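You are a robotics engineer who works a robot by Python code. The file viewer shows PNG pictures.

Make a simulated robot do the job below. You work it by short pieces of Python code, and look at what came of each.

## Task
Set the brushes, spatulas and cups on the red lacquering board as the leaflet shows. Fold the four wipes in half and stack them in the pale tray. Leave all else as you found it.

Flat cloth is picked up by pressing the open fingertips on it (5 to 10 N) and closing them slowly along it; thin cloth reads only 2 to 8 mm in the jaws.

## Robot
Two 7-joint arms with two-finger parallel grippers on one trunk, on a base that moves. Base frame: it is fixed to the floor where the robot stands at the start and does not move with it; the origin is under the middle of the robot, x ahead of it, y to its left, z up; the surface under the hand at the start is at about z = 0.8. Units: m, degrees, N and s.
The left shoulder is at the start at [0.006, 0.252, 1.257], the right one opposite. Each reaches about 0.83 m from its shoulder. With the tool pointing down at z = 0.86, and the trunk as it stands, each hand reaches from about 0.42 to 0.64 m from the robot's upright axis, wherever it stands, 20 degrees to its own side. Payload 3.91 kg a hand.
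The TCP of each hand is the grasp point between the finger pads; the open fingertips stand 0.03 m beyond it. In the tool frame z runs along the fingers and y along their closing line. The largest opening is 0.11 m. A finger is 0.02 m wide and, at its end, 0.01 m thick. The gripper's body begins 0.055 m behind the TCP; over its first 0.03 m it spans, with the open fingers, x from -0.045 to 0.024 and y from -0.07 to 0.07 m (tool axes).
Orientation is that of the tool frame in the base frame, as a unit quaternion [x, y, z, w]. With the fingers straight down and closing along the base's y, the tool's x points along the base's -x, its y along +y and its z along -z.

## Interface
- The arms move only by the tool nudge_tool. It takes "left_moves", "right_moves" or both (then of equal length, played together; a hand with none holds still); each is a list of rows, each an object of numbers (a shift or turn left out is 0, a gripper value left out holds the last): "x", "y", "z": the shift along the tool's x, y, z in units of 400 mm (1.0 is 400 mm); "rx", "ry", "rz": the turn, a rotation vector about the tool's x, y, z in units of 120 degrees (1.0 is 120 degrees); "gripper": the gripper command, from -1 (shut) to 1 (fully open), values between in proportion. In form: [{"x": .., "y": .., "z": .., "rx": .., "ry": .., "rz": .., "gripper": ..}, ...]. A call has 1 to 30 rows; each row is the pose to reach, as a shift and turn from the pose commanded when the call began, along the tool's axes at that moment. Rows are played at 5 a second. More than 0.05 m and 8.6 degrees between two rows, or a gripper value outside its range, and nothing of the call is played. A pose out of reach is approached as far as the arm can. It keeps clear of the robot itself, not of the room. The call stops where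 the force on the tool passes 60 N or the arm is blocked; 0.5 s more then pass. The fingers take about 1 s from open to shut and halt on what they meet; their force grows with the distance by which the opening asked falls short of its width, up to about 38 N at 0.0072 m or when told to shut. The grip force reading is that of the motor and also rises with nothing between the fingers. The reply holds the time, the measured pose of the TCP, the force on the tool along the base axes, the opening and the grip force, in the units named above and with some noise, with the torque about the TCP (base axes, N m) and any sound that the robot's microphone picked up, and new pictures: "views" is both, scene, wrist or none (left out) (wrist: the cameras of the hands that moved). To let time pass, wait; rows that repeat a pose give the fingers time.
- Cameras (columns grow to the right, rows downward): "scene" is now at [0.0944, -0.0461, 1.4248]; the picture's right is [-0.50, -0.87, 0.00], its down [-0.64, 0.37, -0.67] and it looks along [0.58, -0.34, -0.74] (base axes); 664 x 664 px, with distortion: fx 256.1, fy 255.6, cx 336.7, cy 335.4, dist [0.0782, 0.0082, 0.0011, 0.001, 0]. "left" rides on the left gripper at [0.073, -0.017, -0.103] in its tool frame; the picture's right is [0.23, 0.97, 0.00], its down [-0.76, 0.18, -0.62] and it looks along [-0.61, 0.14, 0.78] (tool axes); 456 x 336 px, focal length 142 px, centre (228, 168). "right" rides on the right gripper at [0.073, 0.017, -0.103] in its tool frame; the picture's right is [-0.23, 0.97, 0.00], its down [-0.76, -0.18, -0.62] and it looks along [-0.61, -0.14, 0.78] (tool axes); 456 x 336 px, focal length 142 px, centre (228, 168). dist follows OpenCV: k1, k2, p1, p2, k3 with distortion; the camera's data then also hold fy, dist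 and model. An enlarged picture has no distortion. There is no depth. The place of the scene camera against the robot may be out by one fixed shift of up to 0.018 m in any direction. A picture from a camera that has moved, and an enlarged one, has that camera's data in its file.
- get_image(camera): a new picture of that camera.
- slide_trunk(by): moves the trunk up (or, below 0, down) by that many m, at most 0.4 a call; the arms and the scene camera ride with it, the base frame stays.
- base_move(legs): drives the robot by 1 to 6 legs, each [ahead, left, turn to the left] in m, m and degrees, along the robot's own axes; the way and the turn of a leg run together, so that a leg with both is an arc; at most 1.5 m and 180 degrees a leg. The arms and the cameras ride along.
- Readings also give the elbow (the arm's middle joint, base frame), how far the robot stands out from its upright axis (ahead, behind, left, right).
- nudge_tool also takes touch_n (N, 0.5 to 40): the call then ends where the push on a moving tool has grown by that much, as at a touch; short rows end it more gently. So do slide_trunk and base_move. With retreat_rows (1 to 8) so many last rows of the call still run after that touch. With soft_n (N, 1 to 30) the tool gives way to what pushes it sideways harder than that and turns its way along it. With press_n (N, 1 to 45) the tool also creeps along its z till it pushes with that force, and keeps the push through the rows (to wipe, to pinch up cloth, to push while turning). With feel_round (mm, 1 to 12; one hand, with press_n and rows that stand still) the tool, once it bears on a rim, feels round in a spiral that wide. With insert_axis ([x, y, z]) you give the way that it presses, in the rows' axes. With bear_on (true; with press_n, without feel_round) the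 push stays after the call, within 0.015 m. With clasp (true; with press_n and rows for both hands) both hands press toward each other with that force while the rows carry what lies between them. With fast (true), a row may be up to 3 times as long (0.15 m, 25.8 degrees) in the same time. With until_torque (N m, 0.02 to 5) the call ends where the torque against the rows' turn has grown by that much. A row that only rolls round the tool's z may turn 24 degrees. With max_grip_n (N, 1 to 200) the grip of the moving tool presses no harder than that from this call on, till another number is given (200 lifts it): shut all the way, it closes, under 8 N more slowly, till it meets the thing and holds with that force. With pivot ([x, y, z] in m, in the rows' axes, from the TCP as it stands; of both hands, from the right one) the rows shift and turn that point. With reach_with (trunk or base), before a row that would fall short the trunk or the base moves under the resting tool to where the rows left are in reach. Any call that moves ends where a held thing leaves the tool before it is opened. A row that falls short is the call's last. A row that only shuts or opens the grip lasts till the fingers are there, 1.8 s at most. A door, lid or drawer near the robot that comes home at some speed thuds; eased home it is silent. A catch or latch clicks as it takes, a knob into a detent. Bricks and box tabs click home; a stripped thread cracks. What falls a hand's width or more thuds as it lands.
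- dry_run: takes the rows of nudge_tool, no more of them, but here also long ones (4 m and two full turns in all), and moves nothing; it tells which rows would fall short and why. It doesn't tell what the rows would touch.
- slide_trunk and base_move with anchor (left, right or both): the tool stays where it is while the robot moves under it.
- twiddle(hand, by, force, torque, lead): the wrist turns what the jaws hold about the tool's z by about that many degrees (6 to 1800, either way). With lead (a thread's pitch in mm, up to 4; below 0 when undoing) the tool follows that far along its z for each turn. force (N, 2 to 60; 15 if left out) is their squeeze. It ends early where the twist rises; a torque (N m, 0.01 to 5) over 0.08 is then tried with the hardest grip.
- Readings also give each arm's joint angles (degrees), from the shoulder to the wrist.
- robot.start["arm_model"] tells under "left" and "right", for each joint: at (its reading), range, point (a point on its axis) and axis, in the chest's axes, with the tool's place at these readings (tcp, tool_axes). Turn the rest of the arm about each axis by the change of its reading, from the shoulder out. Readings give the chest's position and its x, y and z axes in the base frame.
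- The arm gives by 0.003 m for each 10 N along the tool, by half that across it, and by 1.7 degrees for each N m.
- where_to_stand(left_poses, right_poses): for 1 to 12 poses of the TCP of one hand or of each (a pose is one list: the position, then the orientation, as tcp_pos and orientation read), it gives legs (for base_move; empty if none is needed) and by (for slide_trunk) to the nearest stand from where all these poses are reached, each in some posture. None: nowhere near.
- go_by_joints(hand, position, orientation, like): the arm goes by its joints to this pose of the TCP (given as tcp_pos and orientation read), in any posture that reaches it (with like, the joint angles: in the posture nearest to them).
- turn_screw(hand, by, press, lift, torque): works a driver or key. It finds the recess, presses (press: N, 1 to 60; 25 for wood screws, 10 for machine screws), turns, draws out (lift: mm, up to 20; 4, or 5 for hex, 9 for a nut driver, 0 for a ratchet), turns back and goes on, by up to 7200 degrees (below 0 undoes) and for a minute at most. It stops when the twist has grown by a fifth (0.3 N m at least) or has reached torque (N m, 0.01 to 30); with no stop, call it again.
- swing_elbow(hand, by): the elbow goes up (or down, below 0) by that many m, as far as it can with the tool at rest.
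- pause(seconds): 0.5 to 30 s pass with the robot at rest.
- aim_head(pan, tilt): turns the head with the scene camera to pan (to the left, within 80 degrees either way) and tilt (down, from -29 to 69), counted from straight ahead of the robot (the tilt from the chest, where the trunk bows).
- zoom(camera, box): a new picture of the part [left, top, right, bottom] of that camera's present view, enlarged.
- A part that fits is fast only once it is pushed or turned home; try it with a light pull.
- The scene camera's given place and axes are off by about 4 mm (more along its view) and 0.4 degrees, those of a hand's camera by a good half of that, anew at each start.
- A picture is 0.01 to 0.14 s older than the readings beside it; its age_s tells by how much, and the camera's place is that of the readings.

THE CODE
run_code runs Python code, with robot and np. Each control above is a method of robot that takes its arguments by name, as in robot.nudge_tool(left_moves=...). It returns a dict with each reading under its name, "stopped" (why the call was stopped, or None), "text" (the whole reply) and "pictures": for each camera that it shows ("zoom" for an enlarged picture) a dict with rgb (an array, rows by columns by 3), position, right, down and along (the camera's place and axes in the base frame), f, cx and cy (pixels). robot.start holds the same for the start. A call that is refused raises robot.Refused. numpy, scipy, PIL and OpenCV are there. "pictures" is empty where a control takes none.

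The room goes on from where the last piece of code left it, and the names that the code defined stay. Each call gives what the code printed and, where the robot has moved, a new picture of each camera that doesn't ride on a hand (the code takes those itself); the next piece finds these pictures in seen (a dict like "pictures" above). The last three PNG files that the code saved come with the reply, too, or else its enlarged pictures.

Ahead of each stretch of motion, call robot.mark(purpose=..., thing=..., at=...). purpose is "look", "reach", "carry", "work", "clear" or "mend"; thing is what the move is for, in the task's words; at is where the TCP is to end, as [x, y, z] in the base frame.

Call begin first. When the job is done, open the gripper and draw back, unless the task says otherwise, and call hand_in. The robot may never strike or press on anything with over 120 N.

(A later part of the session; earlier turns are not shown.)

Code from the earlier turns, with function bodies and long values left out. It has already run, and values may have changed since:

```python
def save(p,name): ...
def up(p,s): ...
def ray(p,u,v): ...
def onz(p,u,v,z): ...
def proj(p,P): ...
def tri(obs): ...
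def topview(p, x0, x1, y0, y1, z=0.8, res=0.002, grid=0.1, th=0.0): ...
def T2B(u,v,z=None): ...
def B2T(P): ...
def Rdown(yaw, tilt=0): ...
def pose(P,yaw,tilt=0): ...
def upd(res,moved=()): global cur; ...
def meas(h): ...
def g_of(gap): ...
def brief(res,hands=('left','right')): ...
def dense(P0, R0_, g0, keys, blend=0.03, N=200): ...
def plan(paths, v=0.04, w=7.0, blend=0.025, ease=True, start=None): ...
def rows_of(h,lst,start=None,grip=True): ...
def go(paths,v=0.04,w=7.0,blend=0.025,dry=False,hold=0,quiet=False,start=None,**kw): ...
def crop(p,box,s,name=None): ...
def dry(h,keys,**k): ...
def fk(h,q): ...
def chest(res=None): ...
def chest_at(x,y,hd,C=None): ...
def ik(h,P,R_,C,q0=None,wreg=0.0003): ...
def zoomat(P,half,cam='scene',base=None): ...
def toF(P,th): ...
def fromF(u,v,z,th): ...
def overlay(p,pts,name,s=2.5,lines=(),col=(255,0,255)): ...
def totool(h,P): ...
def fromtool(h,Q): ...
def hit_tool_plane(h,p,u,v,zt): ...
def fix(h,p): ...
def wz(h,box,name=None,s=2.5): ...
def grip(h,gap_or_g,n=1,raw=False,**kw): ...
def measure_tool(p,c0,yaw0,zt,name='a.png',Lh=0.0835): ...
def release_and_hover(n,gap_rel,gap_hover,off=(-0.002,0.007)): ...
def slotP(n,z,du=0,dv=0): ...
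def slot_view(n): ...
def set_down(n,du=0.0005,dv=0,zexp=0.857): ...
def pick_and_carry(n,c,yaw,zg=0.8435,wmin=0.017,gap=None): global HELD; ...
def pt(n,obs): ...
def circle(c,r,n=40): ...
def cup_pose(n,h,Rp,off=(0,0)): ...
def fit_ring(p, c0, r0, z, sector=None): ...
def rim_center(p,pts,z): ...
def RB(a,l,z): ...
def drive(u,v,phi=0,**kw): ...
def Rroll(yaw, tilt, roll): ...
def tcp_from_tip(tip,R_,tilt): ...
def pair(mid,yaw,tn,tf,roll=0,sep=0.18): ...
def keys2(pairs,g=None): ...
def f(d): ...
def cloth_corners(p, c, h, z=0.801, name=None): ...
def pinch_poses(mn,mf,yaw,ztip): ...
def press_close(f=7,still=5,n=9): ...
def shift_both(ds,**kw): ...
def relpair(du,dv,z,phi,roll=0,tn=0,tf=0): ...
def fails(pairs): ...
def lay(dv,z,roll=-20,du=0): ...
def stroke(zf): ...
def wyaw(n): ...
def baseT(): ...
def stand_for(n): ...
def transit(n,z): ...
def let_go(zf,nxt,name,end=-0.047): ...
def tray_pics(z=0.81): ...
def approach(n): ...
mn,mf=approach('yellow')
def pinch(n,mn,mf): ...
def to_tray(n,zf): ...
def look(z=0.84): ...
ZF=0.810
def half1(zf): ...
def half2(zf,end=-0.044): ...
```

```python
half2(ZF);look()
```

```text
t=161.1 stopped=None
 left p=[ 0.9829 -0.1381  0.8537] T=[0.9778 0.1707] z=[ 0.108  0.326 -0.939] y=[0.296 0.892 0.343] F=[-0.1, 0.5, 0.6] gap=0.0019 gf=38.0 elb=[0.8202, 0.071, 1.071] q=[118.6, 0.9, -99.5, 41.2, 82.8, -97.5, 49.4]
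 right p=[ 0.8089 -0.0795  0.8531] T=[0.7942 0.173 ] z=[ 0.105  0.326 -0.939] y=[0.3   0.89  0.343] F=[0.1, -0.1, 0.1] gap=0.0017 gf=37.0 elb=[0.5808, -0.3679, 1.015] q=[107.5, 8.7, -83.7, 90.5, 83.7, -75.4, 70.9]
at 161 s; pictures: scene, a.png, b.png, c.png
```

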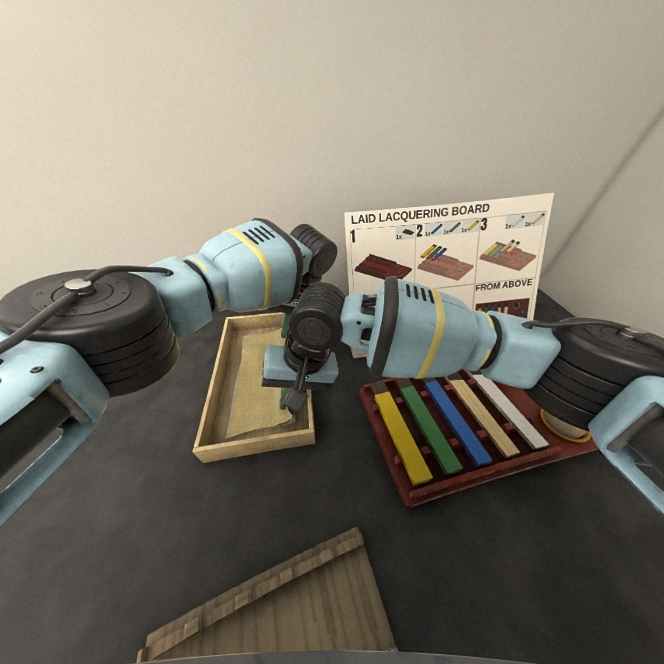

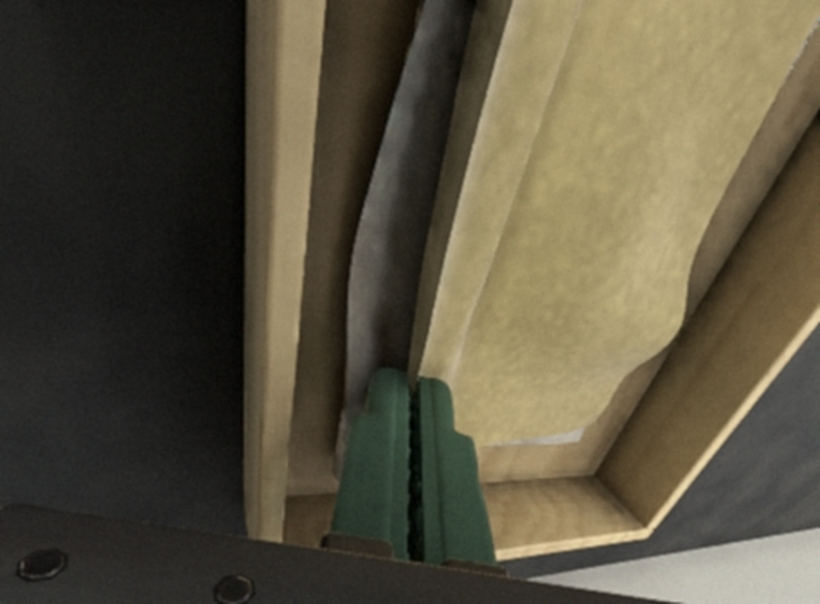

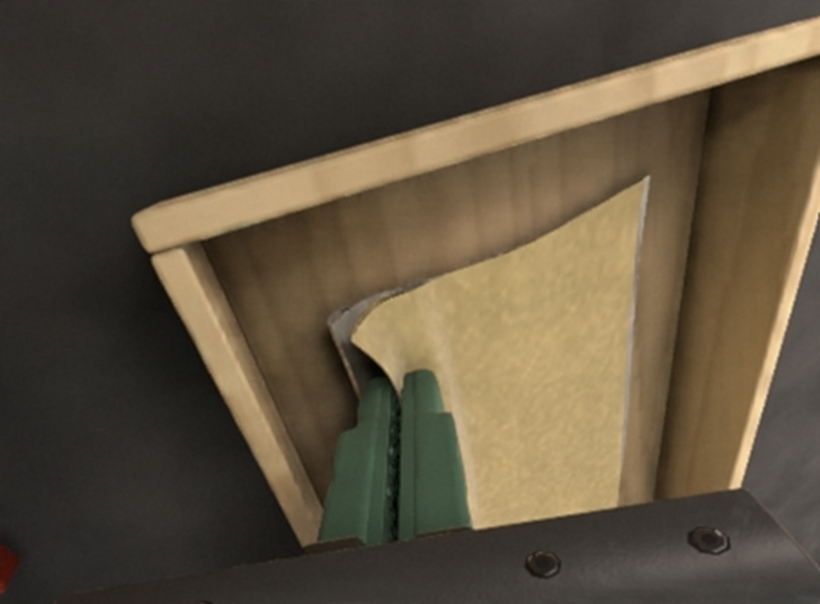

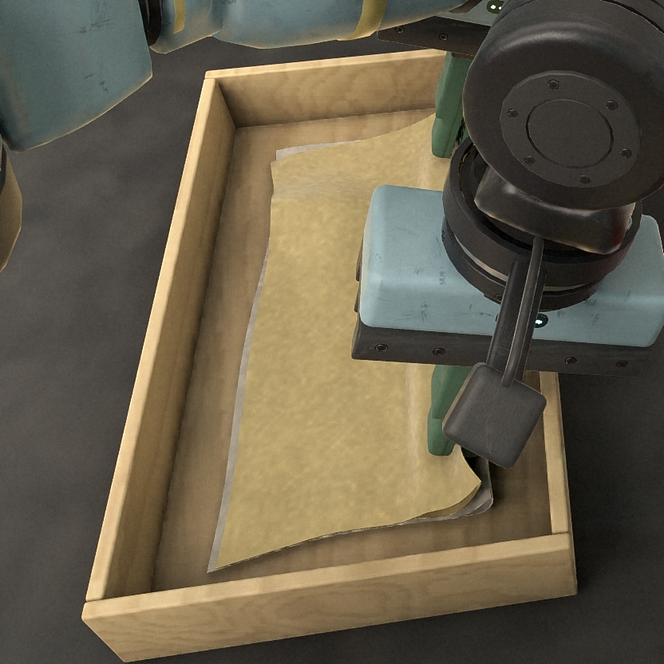

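```python
wz('left',[250,70,350,170],'a.png',s=2.2)
save(zoomat(T2B(0.96,0.275,0.815),24),'b.png')
wz('right',[200,60,380,195],'c.png',s=2)
```

```text
at 161 s; pictures: a.png, b.png, c.png
```

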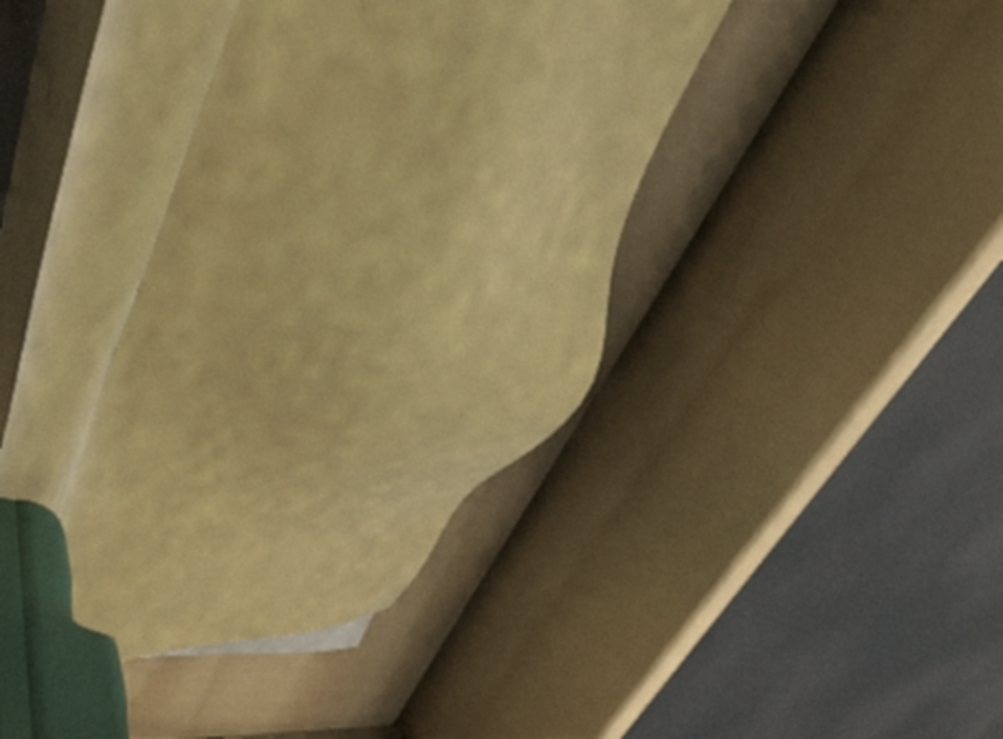

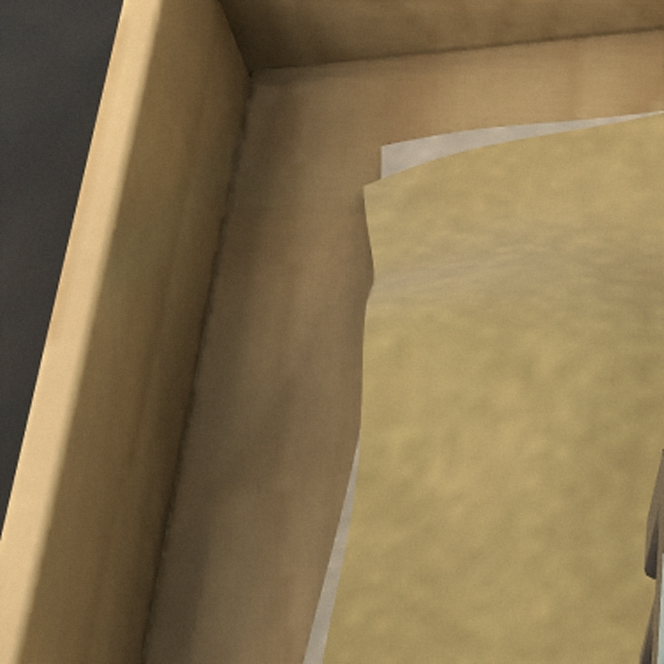

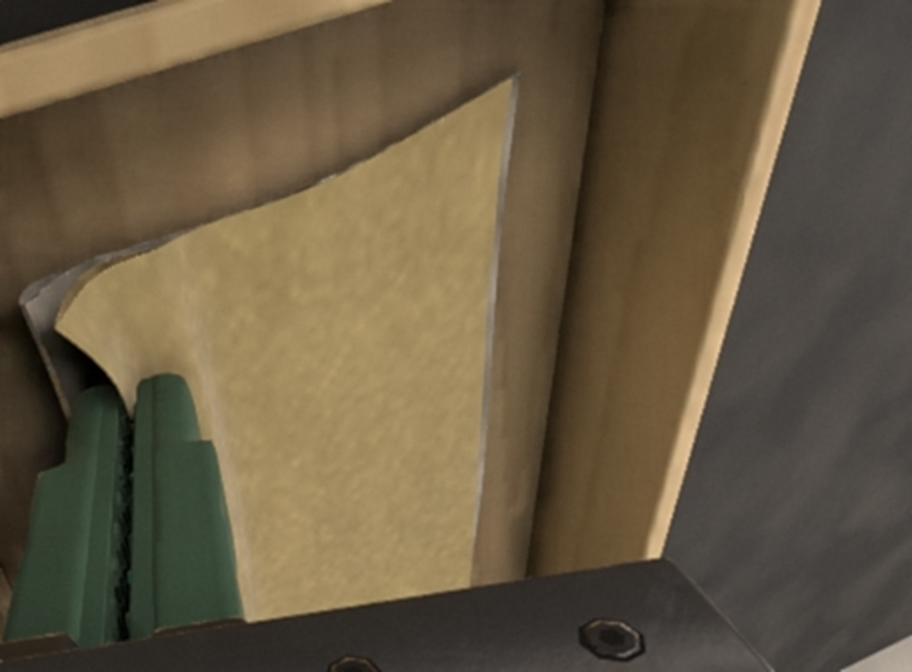

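```python
go(keys2([lay(-0.050,ZF+0.015)]),v=0.003,blend=0);look()
```

```text
t=161.8 stopped=None
 left p=[ 0.9804 -0.1434  0.8537] T=[0.977  0.1649] z=[ 0.11   0.325 -0.939] y=[0.305 0.888 0.343] F=[0.0, 0.1, 0.4] gap=0.0017 gf=38.1 elb=[0.817, 0.066, 1.0701] q=[118.4, -0.1, -99.3, 40.2, 82.7, -97.5, 48.9]
 right p=[ 0.8076 -0.0849  0.8529] T=[0.7946 0.1674] z=[ 0.115  0.32  -0.94 ] y=[0.304 0.89  0.34 ] F=[0.1, 0.1, 0.1] gap=0.0017 gf=36.4 elb=[0.578, -0.373, 1.015] q=[107.5, 9.6, -83.8, 91.6, 83.1, -75.3, 71.4]
at 162 s; pictures: scene, a.png, b.png, c.png
```

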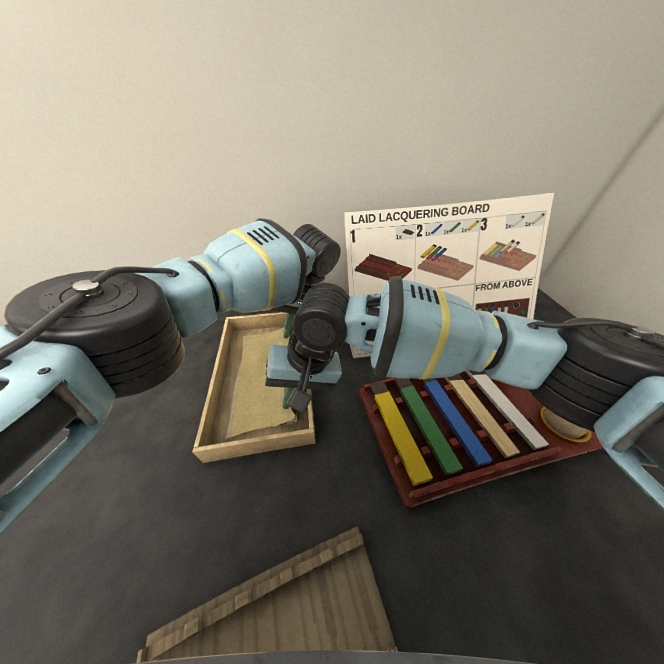

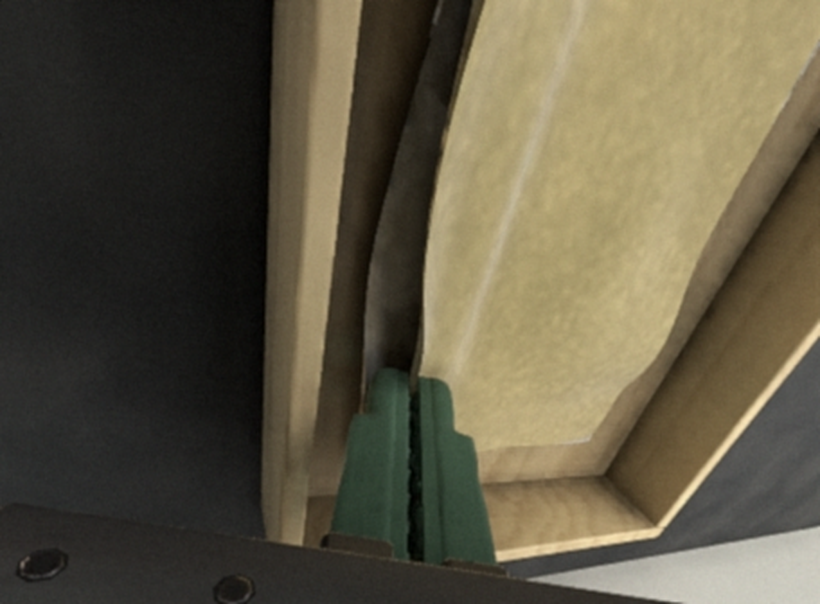

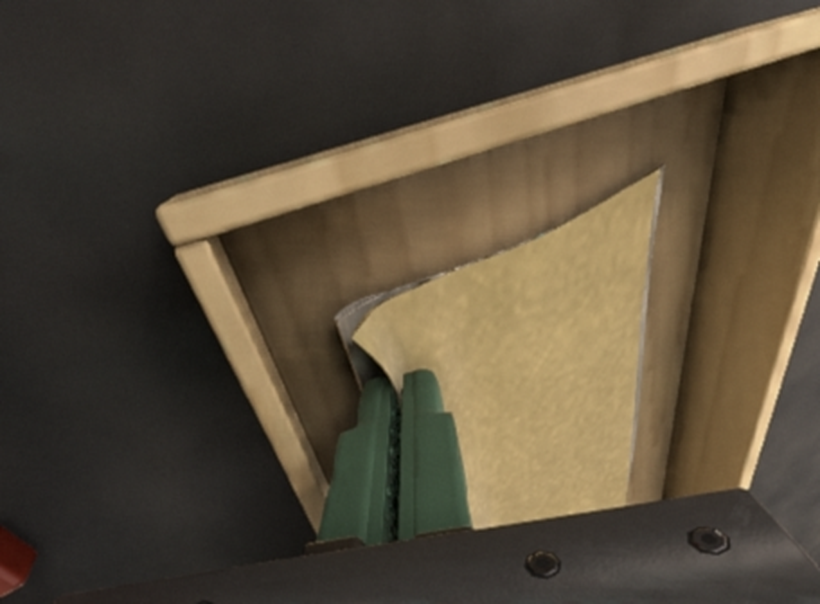

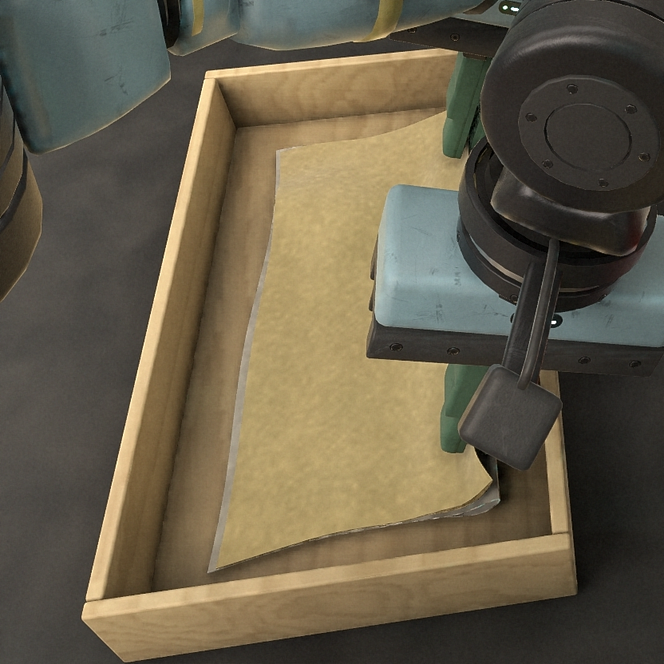

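```python
r=let_go(ZF+0.003,transit('blue',0.88),'yellow wipe',end=-0.050)
save(zoomat(T2B(0.86,0.22,0.82),75),'c.png')
if r is not None:
    print(stand_for('blue'))
    mn,mf=approach('blue')
```

```text
t=162.8 stopped=None
 left p=[ 0.9816 -0.1409  0.8547] T=[0.9774 0.1676] z=[ 0.107  0.326 -0.939] y=[0.298 0.891 0.343] F=[0.0, 0.5, 0.4] gap=0.0139 gf=0.0 elb=[0.8181, 0.0679, 1.0708] q=[118.5, 0.4, -99.2, 40.6, 82.7, -97.7, 49.3]
 right p=[ 0.8075 -0.0823  0.8552] T=[0.7937 0.1699] z=[ 0.117  0.328 -0.937] y=[0.296 0.89  0.348] F=[0.1, -0.1, 0.3] gap=0.0139 gf=0.1 elb=[0.578, -0.373, 1.015] q=[107.5, 9.5, -83.5, 91.6, 83.3, -75.2, 71.0]
rows 8 every row is in reach
t=164.9 stopped=None
 left p=[ 0.9899 -0.1052  0.9102] T=[0.9743 0.2041] z=[-0.001 -0.008 -1.   ] y=[ 0.318  0.948 -0.008] F=[0.1, 0.1, -0.2] gap=0.0545 gf=0.1 elb=[0.8628, 0.1779, 1.097] q=[122.5, 20.8, -91.1, 64.4, 92.0, -89.9, 52.7]
 right p=[ 0.8167 -0.0493  0.9102] T=[0.7923 0.2041] z=[-0.01   0.002 -1.   ] y=[ 0.32   0.948 -0.002] F=[0.4, -0.1, -0.1] gap=0.0549 gf=0.1 elb=[0.6239, -0.2891, 1.084] q=[119.7, -7.0, -86.7, 77.4, 88.8, -93.3, 75.2]
[0.32   0.7271]
t=173.9 stopped=stopped in leg 1: the robot was blocked (the scanner: something stands in the base's way); the commanded pose is now the measured one
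 left p=[1.1578 0.386  0.9094] T=[0.9831 0.7232] z=[-0.001 -0.006 -1.   ] y=[ 0.324  0.946 -0.006] F=[0.1, -0.1, -0.1] gap=0.0545 gf=0.2 elb=[1.0329, 0.6691, 1.097] q=[122.5, 20.7, -91.2, 64.2, 91.9, -89.9, 52.7]
 right p=[0.9848 0.4436 0.9099] T=[0.8008 0.7248] z=[-0.006  0.003 -1.   ] y=[0.327 0.945 0.001] F=[0.0, 0.2, -0.2] gap=0.0549 gf=0.0 elb=[0.79, 0.2049, 1.084] q=[119.7, -6.9, -86.7, 77.4, 88.7, -93.3, 75.2]
leg [-0.09   0.556  0.   ] base T [0.3279 0.6885] phi -10.1 [0.69, 0.31, 0.41, 0.31]
left corners [array([1.0122, 0.8934]), array([1.0142, 0.6476])] width 0.2458 mid [1.0132 0.7705]
right corners [array([0.76  , 0.8986]), array([0.7584, 0.65  ])] width 0.2486 mid [0.7592 0.7743]
vs expected [0.0022 0.0057] [0.0015 0.0039]
at 174 s; pictures: scene, c.png, a.png, b.png
```

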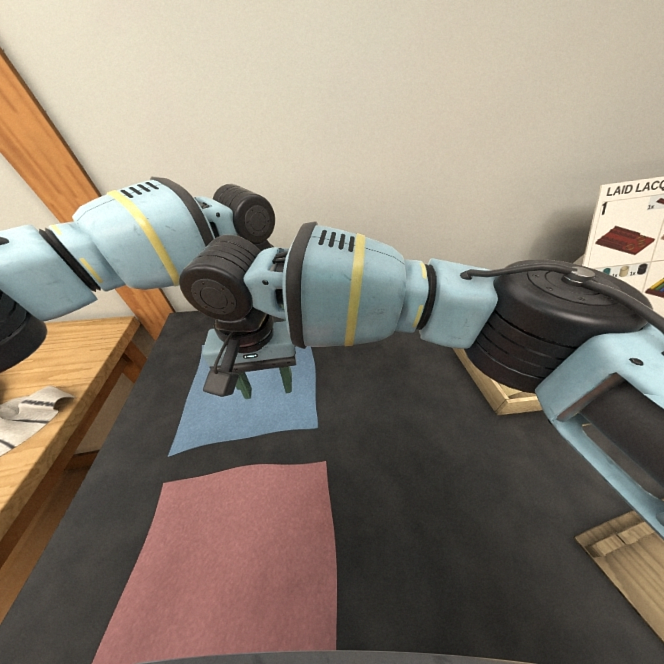

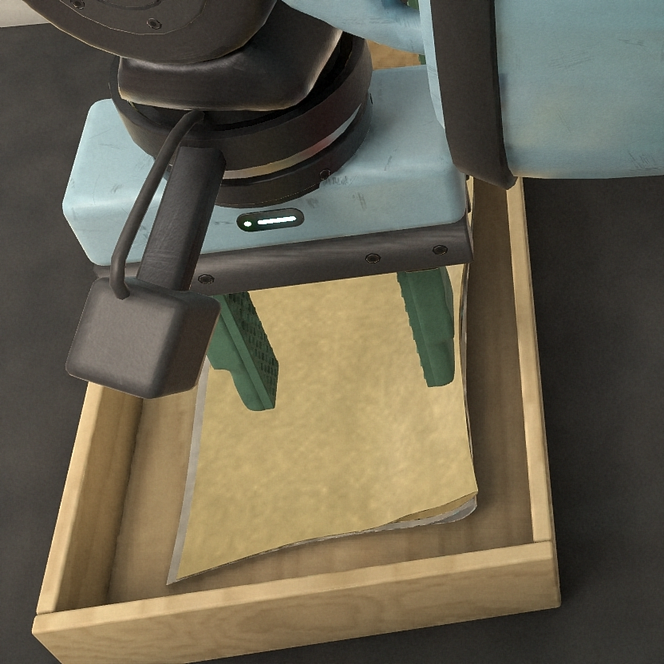

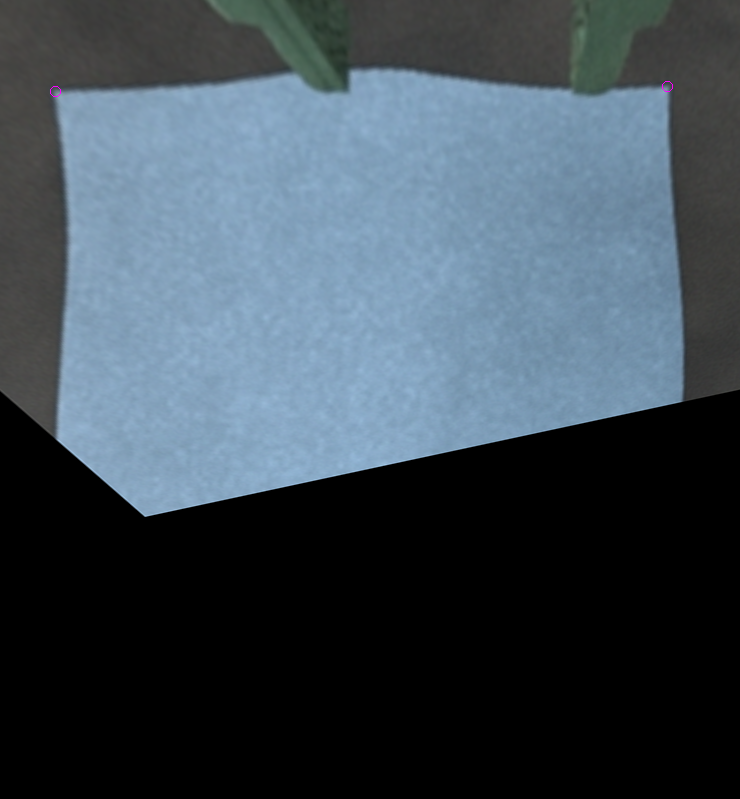

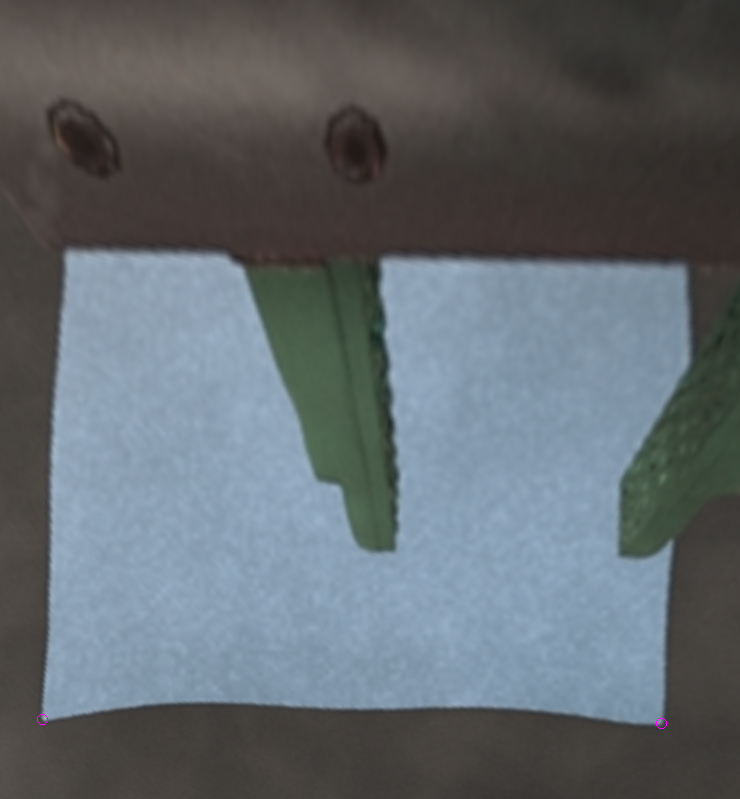

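```python
yaw=wyaw('blue');o=np.array([0,0.0015])
go(keys2([pinch_poses(mn+o,mf+o,yaw,0.84),pinch_poses(mn+o,mf+o,yaw,0.80),pinch_poses(mn+o,mf+o,yaw,0.97)]),v=0.02,blend=0.0,dry=True)
s=np.array([0,-0.04])
go(keys2([pinch_poses(mn+o,mf+o,yaw,0.84),pinch_poses(mn+o,mf+o,yaw,0.80),pinch_poses(mn+o,mf+o,yaw,0.90),pinch_poses(mn+s,mf+s,yaw,0.97)]),v=0.02,blend=0.0,dry=True)
```

```text
rows 14 right hand would fall short: row 10, 11, 12, 13, 14 (row 10: the arm would meet the robot's body; short by 0.016 m and 0.0 degrees; the last pose is in reach with the trunk moved by 0.1 m; with reach_with the robot looks for a place from which the rows are in reach)
rows 15 right hand would fall short: row 10, 11 (row 10: the arm would meet the robot's body; short by 0.018 m and 0.0 degrees; another posture of the arm reaches the last pose; with reach_with the robot looks for a place from which the rows are in reach)
at 174 s; pictures: scene
```

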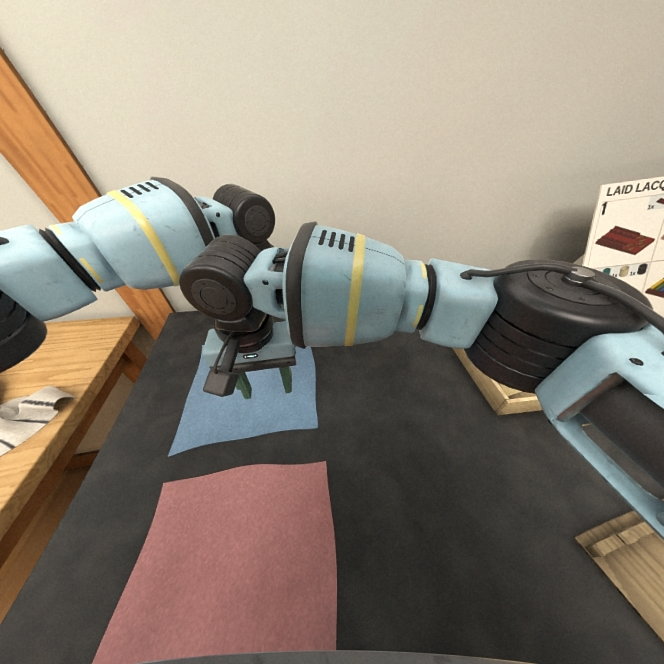

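```python
s=np.array([0,-0.045]);s0=np.array([0,-0.002]);s1=np.array([0,-0.035])
res=go(keys2([pinch_poses(mn+o,mf+o,yaw,0.84),pinch_poses(mn+o,mf+o,yaw,0.80),pinch_poses(mn+s0,mf+s0,yaw,0.82),pinch_poses(mn+s1,mf+s1,yaw,0.90),pinch_poses(mn+s,mf+s,yaw,0.972)]),v=0.015,blend=0.0,dry=True)
def pinch(n,mn,mf,lift=((0,0,0.172),)):
    yaw=wyaw(n);o=np.array([0,0.0015]);c=(mn+mf)/2
    go(keys2([pinch_poses(mn+o,mf+o,yaw,0.835),pinch_poses(mn+o,mf+o,yaw,0.807)]),v=[0.03,0.02],blend=0.01)
    robot.mark(purpose='work',thing=n+' wipe',at=[float(x) for x in T2B(c[0],c[1]+lift[-1][1],1.0)])
    r=press_close()
    if max(r['left_finger_gap'],r['right_finger_gap'])>0.009 or min(r['left_finger_gap'],r['right_finger_gap'])<0.001: print('PINCH?');ok=False
    else:
        ok='every row' in shift_both(lift,v=0.025,blend=0.012,dry=True)['text']
        if ok: shift_both(lift,v=0.025,blend=0.012)
    wz('left',[100,20,356,208],'a.png',s=1.5);wz('right',[100,20,356,208],'b.png',s=1.5)
    save(zoomat(T2B(c[0]-0.05,c[1]+lift[-1][1],0.9),80),'c.png');return ok
if 'every row' in res['text']:
    print(pinch('blue',mn,mf,lift=((0,-0.003,0.02),(0,-0.036,0.10),(0,-0.046,0.172))))
```

```text
rows 19 every row is in reach
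t=175.2 stopped=None
 left p=[1.17   0.433  0.8373] T=[0.9803 0.7716] z=[ 0.004 -0.001 -1.   ] y=[0.32  0.948 0.001] F=[0.0, 0.1, 0.1] gap=0.0545 gf=0.1 elb=[1.0381, 0.7111, 1.06] q=[115.7, 27.8, -92.2, 69.8, 87.3, -84.1, 51.7]
 right p=[0.9962 0.492  0.8366] T=[0.7968 0.7744] z=[-0.    -0.002 -1.   ] y=[ 0.32   0.948 -0.002] F=[0.1, -0.1, 0.2] gap=0.0549 gf=0.1 elb=[0.7979, 0.2559, 1.0431] q=[112.6, -15.6, -91.6, 67.7, 82.6, -87.7, 74.0]
t=180.2 stopped=None
 left p=[1.1699 0.4319 0.8322] T=[0.9805 0.7706] z=[ 0.004  0.001 -1.   ] y=[0.32  0.948 0.003] F=[-0.8, 0.3, 7.7] gap=0.0019 gf=38.2 elb=[1.038, 0.708, 1.056] q=[114.9, 27.4, -92.0, 69.0, 86.7, -83.9, 51.3]
 right p=[0.9958 0.4923 0.8328] T=[0.7963 0.7745] z=[ 0.003  0.004 -1.   ] y=[0.318 0.948 0.004] F=[-0.8, -0.2, 5.7] gap=0.0019 gf=36.3 elb=[0.797, 0.2559, 1.04] q=[112.0, -15.6, -91.6, 67.6, 82.0, -87.4, 73.8]
rows 9 every row is in reach
t=182.5 stopped=None
 left p=[1.1562 0.3895 1.0007] T=[0.9805 0.726 ] z=[ 0.     0.002 -1.   ] y=[0.322 0.947 0.002] F=[-0.1, -0.1, 0.0] gap=0.0019 gf=38.0 elb=[1.0282, 0.6651, 1.137] q=[129.2, 19.6, -86.2, 61.6, 93.9, -99.7, 52.0]
 right p=[0.983  0.4485 1.0019] T=[0.7976 0.7289] z=[ 0.002  0.002 -1.   ] y=[0.318 0.948 0.002] F=[0.3, 0.1, -0.2] gap=0.0019 gf=36.2 elb=[0.7901, 0.215, 1.1343] q=[128.1, -8.4, -80.1, 74.7, 94.8, -100.3, 74.5]
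True
at 183 s; pictures: scene, a.png, b.png, c.png
```

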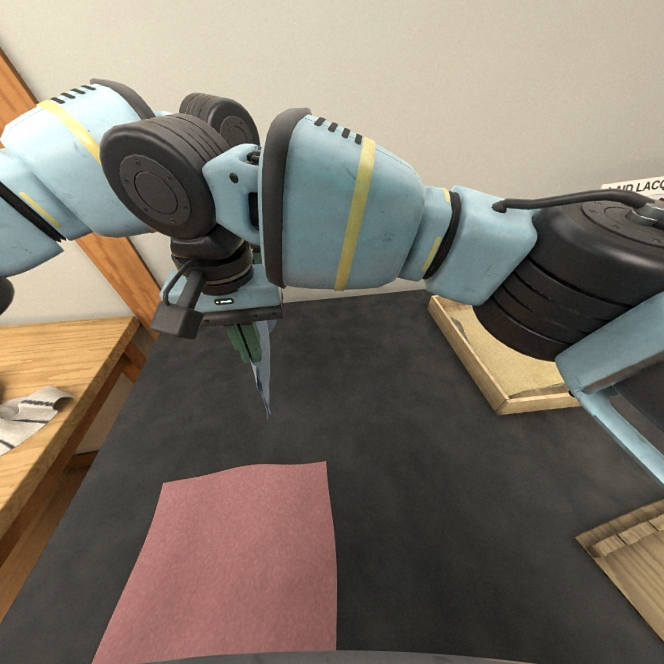

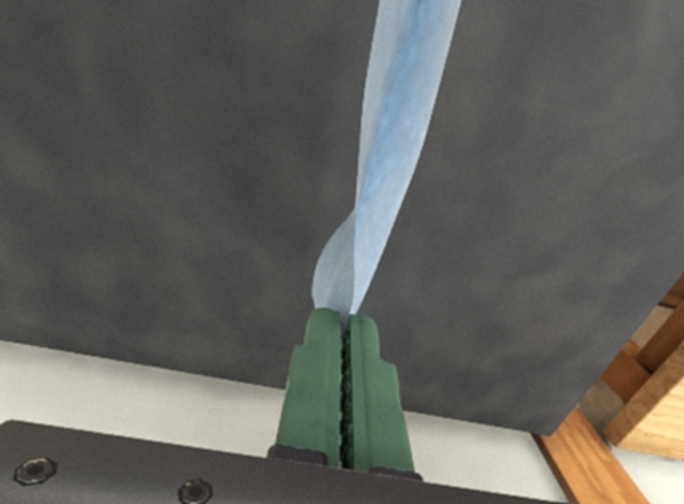

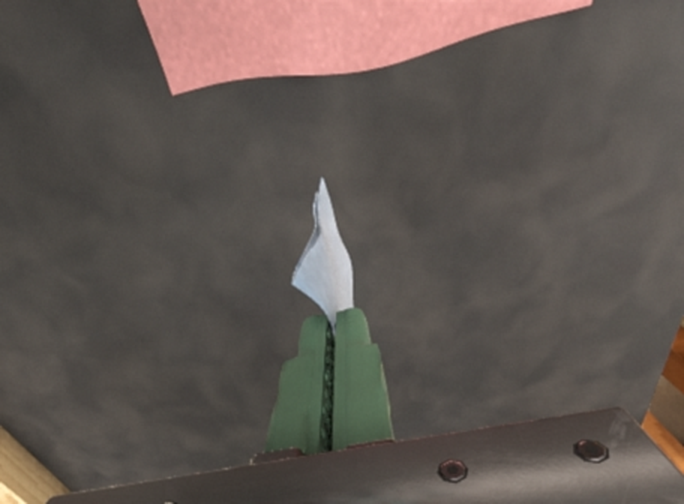

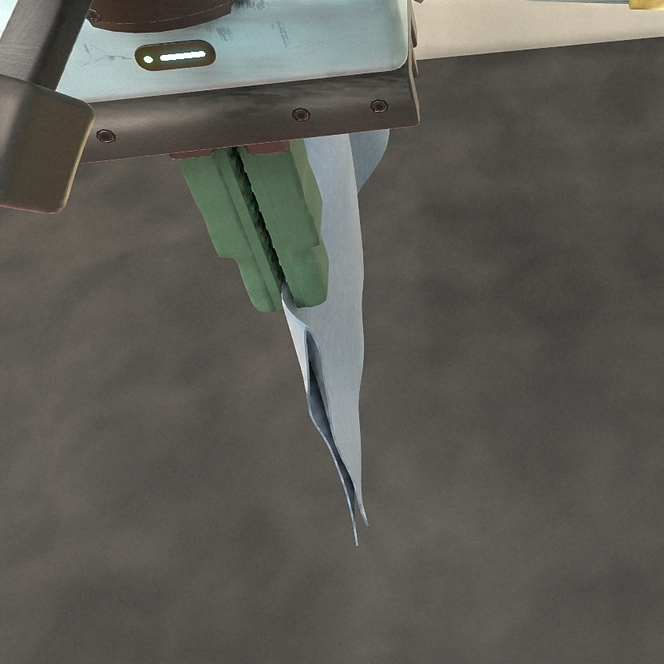

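```python
save(robot.zoom(camera='scene',box=[420,280,580,430])['pictures']['zoom'],'a.png')
save(robot.zoom(camera='scene',box=[425,290,495,360])['pictures']['zoom'],'b.png')
```

```text
at 183 s; pictures: a.png, b.png
```

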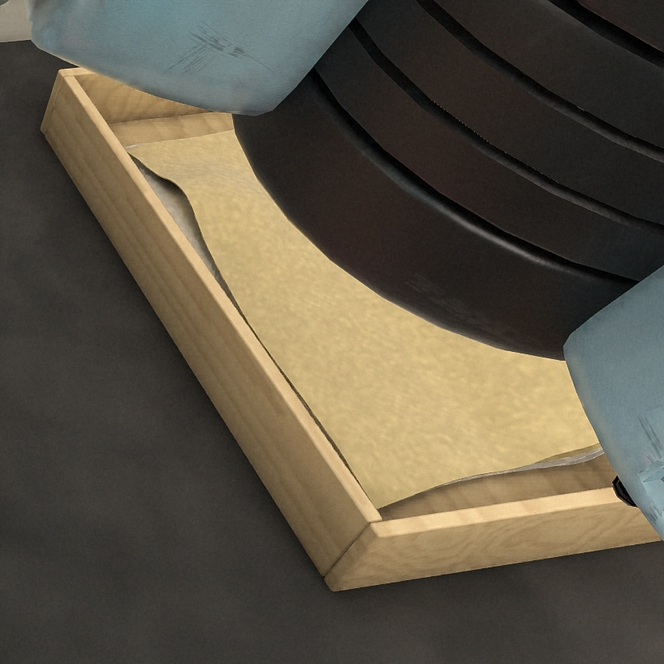

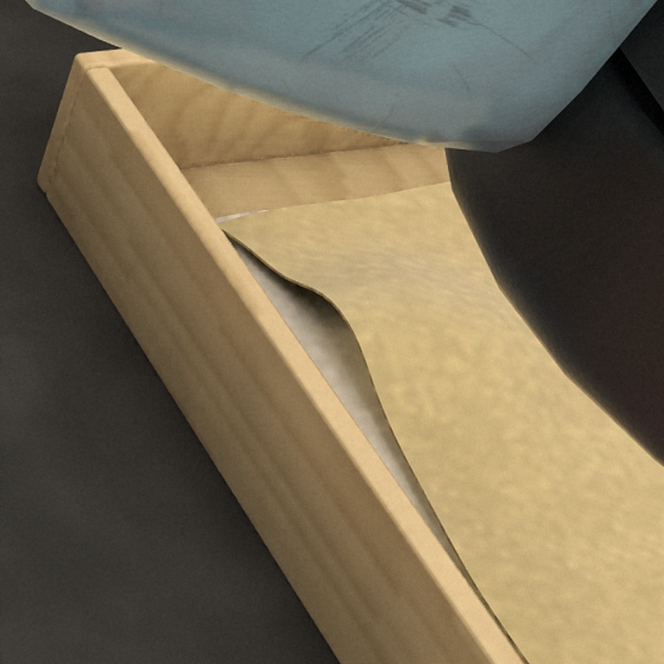

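```python
def to_tray(n,zf):
    robot.mark(purpose='carry',thing=n+' wipe',at=[float(x) for x in T2B(0.886,0.17,zf+0.043)])
    drive(0.318,0.17,-10)
    ks=[lay(0.047,0.968),lay(0.050,zf+0.124),lay(0.058,zf+0.116)]
    res=go(keys2(ks+[lay(0.054,zf+0.108),lay(0.023,zf+0.097),lay(-0.010,zf+0.066),lay(-0.05,zf+0.015),lay(-0.047,zf+0.06)]),v=0.03,blend=0.004,dry=True)
    if 'every row' not in res['text']: return False
    go(keys2(ks),v=[0.015,0.012,0.008],w=4,blend=0.006)
    look(0.86);return True
def half1(zf): go(keys2([lay(0.054,zf+0.108),lay(0.023,zf+0.097),lay(-0.010,zf+0.066)]),v=0.012,w=5,blend=0.004)
def half2(zf,end=-0.050): go(keys2([lay(-0.034,zf+0.037),lay(end,zf+0.016)]),v=0.012,w=5,blend=0.004)
ZF=0.813
to_tray('blue',ZF)
```

```text
t=187.8 stopped=None
 left p=[ 0.9835 -0.1044  1.0004] T=[0.968  0.2029] z=[ 0.  0. -1.] y=[0.322 0.947 0.   ] F=[0.2, -0.1, -0.1] gap=0.0019 gf=37.9 elb=[0.8549, 0.1708, 1.137] q=[129.2, 19.6, -86.2, 61.7, 93.9, -99.7, 52.0]
 right p=[ 0.8098 -0.0455  1.0015] T=[0.7846 0.2056] z=[ 0.002 -0.    -1.   ] y=[0.316 0.949 0.   ] F=[0.1, 0.3, 0.0] gap=0.0019 gf=35.5 elb=[0.6169, -0.2801, 1.1341] q=[128.0, -8.4, -80.1, 74.7, 94.7, -100.3, 74.6]
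leg [ 0.081 -0.512  0.   ] base T [0.3155 0.164 ] phi -10.0 [0.69, 0.31, 0.4, 0.31]
rows 12 every row is in reach
t=190.6 stopped=None
 left p=[ 1.0132 -0.0408  0.9571] T=[0.9767 0.2726] z=[ 0.113  0.325 -0.939] y=[0.299 0.89  0.344] F=[0.1, 0.2, 0.6] gap=0.0019 gf=38.1 elb=[0.856, 0.175, 1.1371] q=[130.2, 20.2, -99.8, 62.4, 87.9, -103.9, 49.2]
 right p=[0.8406 0.0173 0.9574] T=[0.7946 0.2748] z=[ 0.108  0.326 -0.939] y=[0.296 0.892 0.343] F=[0.1, -0.2, 0.3] gap=0.0017 gf=35.9 elb=[0.6211, -0.2731, 1.0759] q=[117.3, -9.9, -77.2, 73.9, 88.8, -82.6, 73.3]
at 191 s; pictures: scene, a.png, b.png, c.png
```

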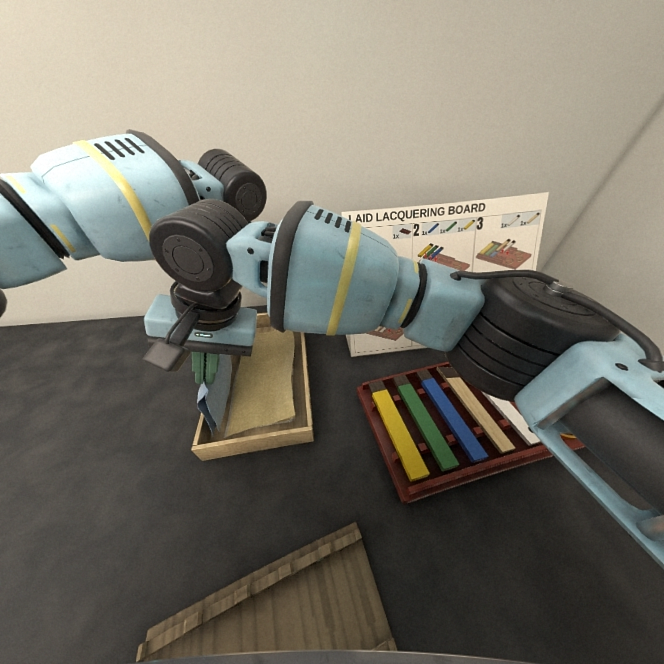

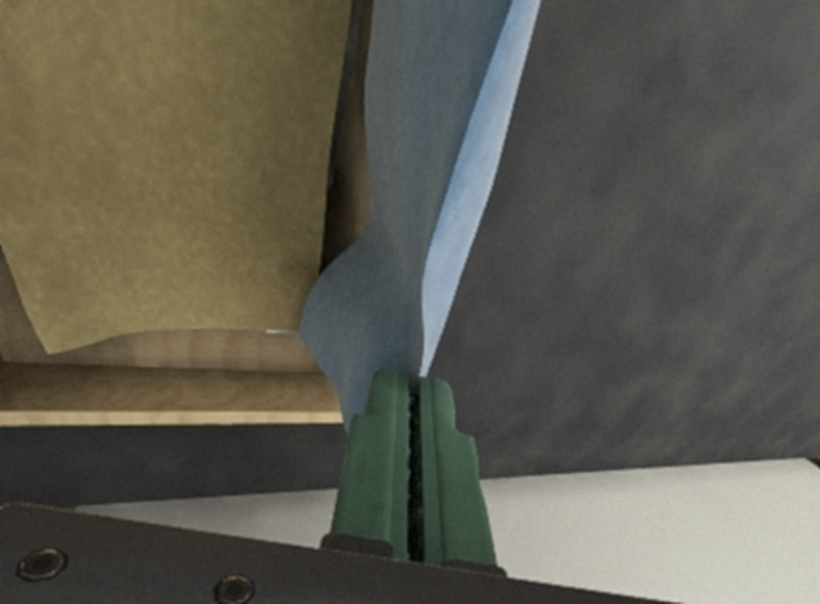

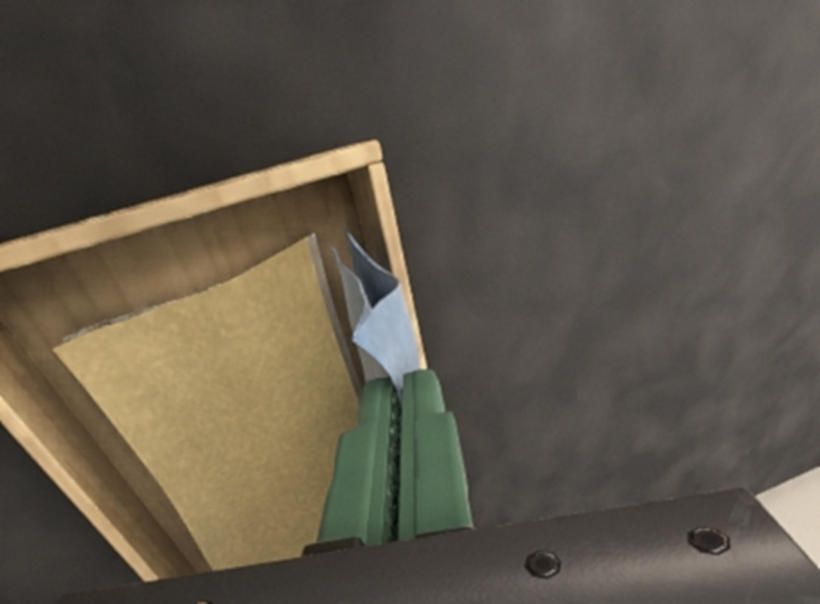

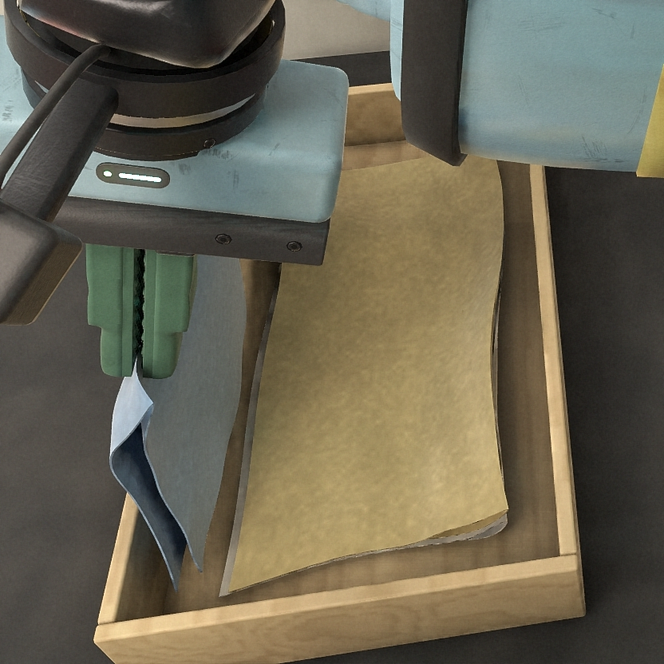

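```python
go(keys2([lay(0.055,0.918),lay(0.024,0.907),lay(-0.010,0.877)]),v=0.011,w=5,blend=0.003);look()
```

```text
t=193.2 stopped=None
 left p=[ 0.9926 -0.1045  0.9053] T=[0.9767 0.2056] z=[ 0.108  0.328 -0.939] y=[0.3   0.889 0.345] F=[0.3, 0.2, 0.5] gap=0.0019 gf=38.3 elb=[0.837, 0.1089, 1.1059] q=[125.0, 8.6, -100.9, 50.9, 87.1, -100.6, 50.1]
 right p=[ 0.8188 -0.0463  0.9055] T=[0.7934 0.2076] z=[ 0.112  0.325 -0.939] y=[0.305 0.888 0.344] F=[0.2, 0.1, 0.1] gap=0.0017 gf=36.2 elb=[0.5959, -0.338, 1.044] q=[112.4, 2.3, -80.6, 86.1, 86.7, -79.1, 73.2]
at 193 s; pictures: scene, a.png, b.png, c.png
```

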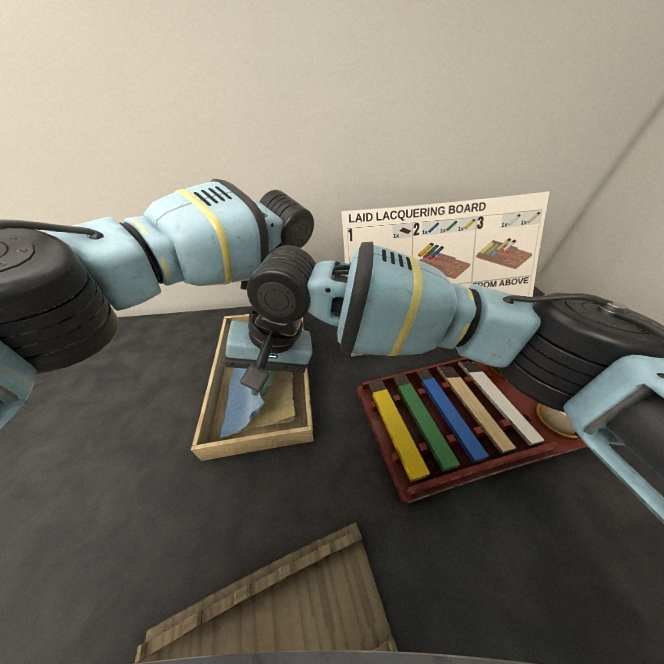

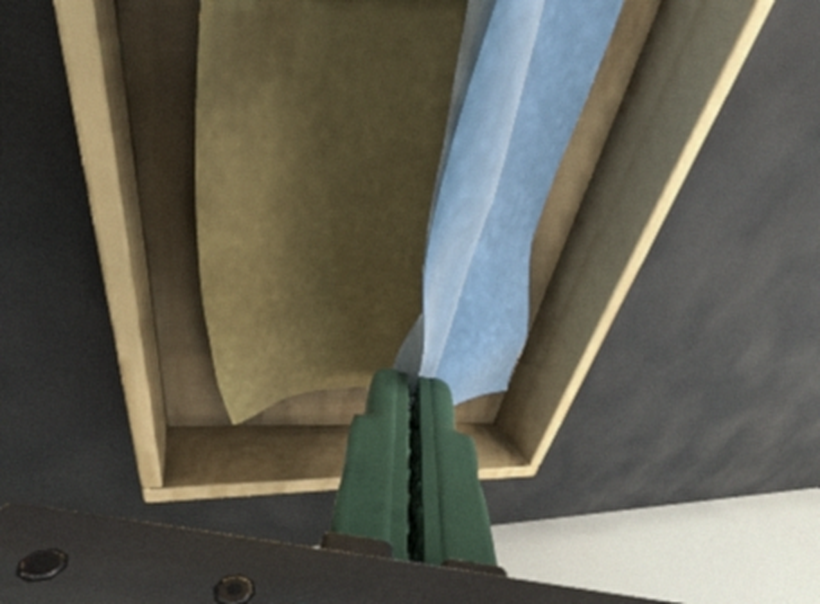

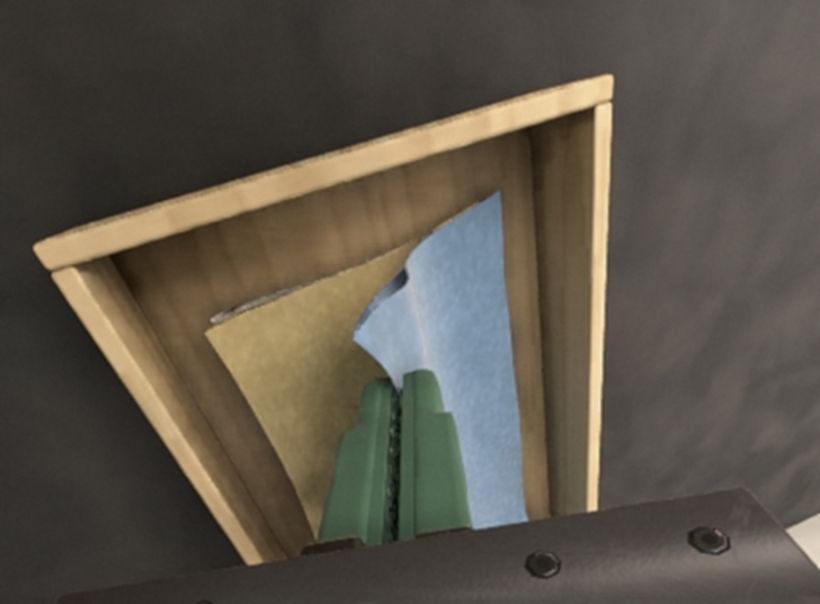

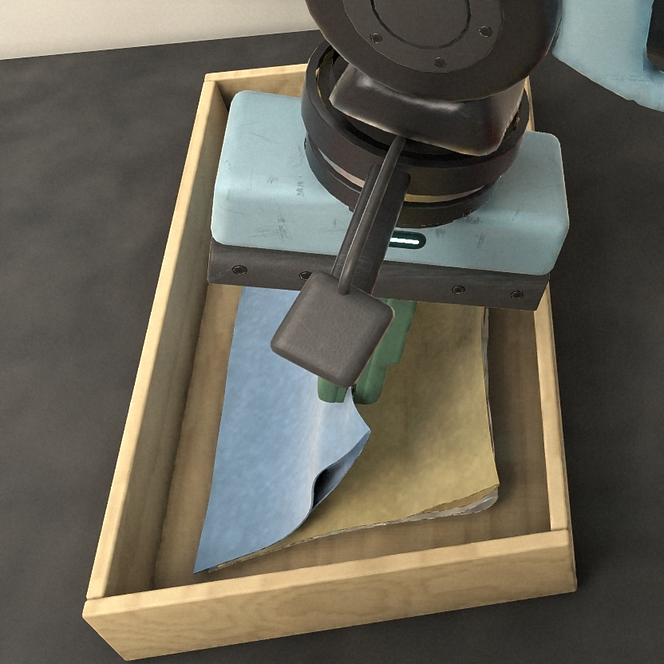

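```python
go(keys2([lay(-0.032,ZF+0.039),lay(-0.047,ZF+0.018)]),v=0.011,w=5,blend=0.004);look()
```

```text
t=195.2 stopped=None
 left p=[ 0.9818 -0.1405  0.8597] T=[0.9775 0.1681] z=[ 0.108  0.318 -0.942] y=[0.3   0.893 0.336] F=[0.0, 0.2, 0.6] gap=0.0019 gf=38.0 elb=[0.816, 0.0691, 1.076] q=[119.8, 0.8, -100.9, 40.5, 84.7, -97.0, 48.7]
 right p=[ 0.8087 -0.083   0.8593] T=[0.7951 0.1696] z=[ 0.111  0.325 -0.939] y=[0.297 0.891 0.343] F=[0.1, 0.0, 0.2] gap=0.0017 gf=35.6 elb=[0.575, -0.3668, 1.0159] q=[107.6, 8.4, -82.5, 89.7, 83.8, -76.5, 69.8]
at 195 s; pictures: scene, a.png, b.png, c.png
```

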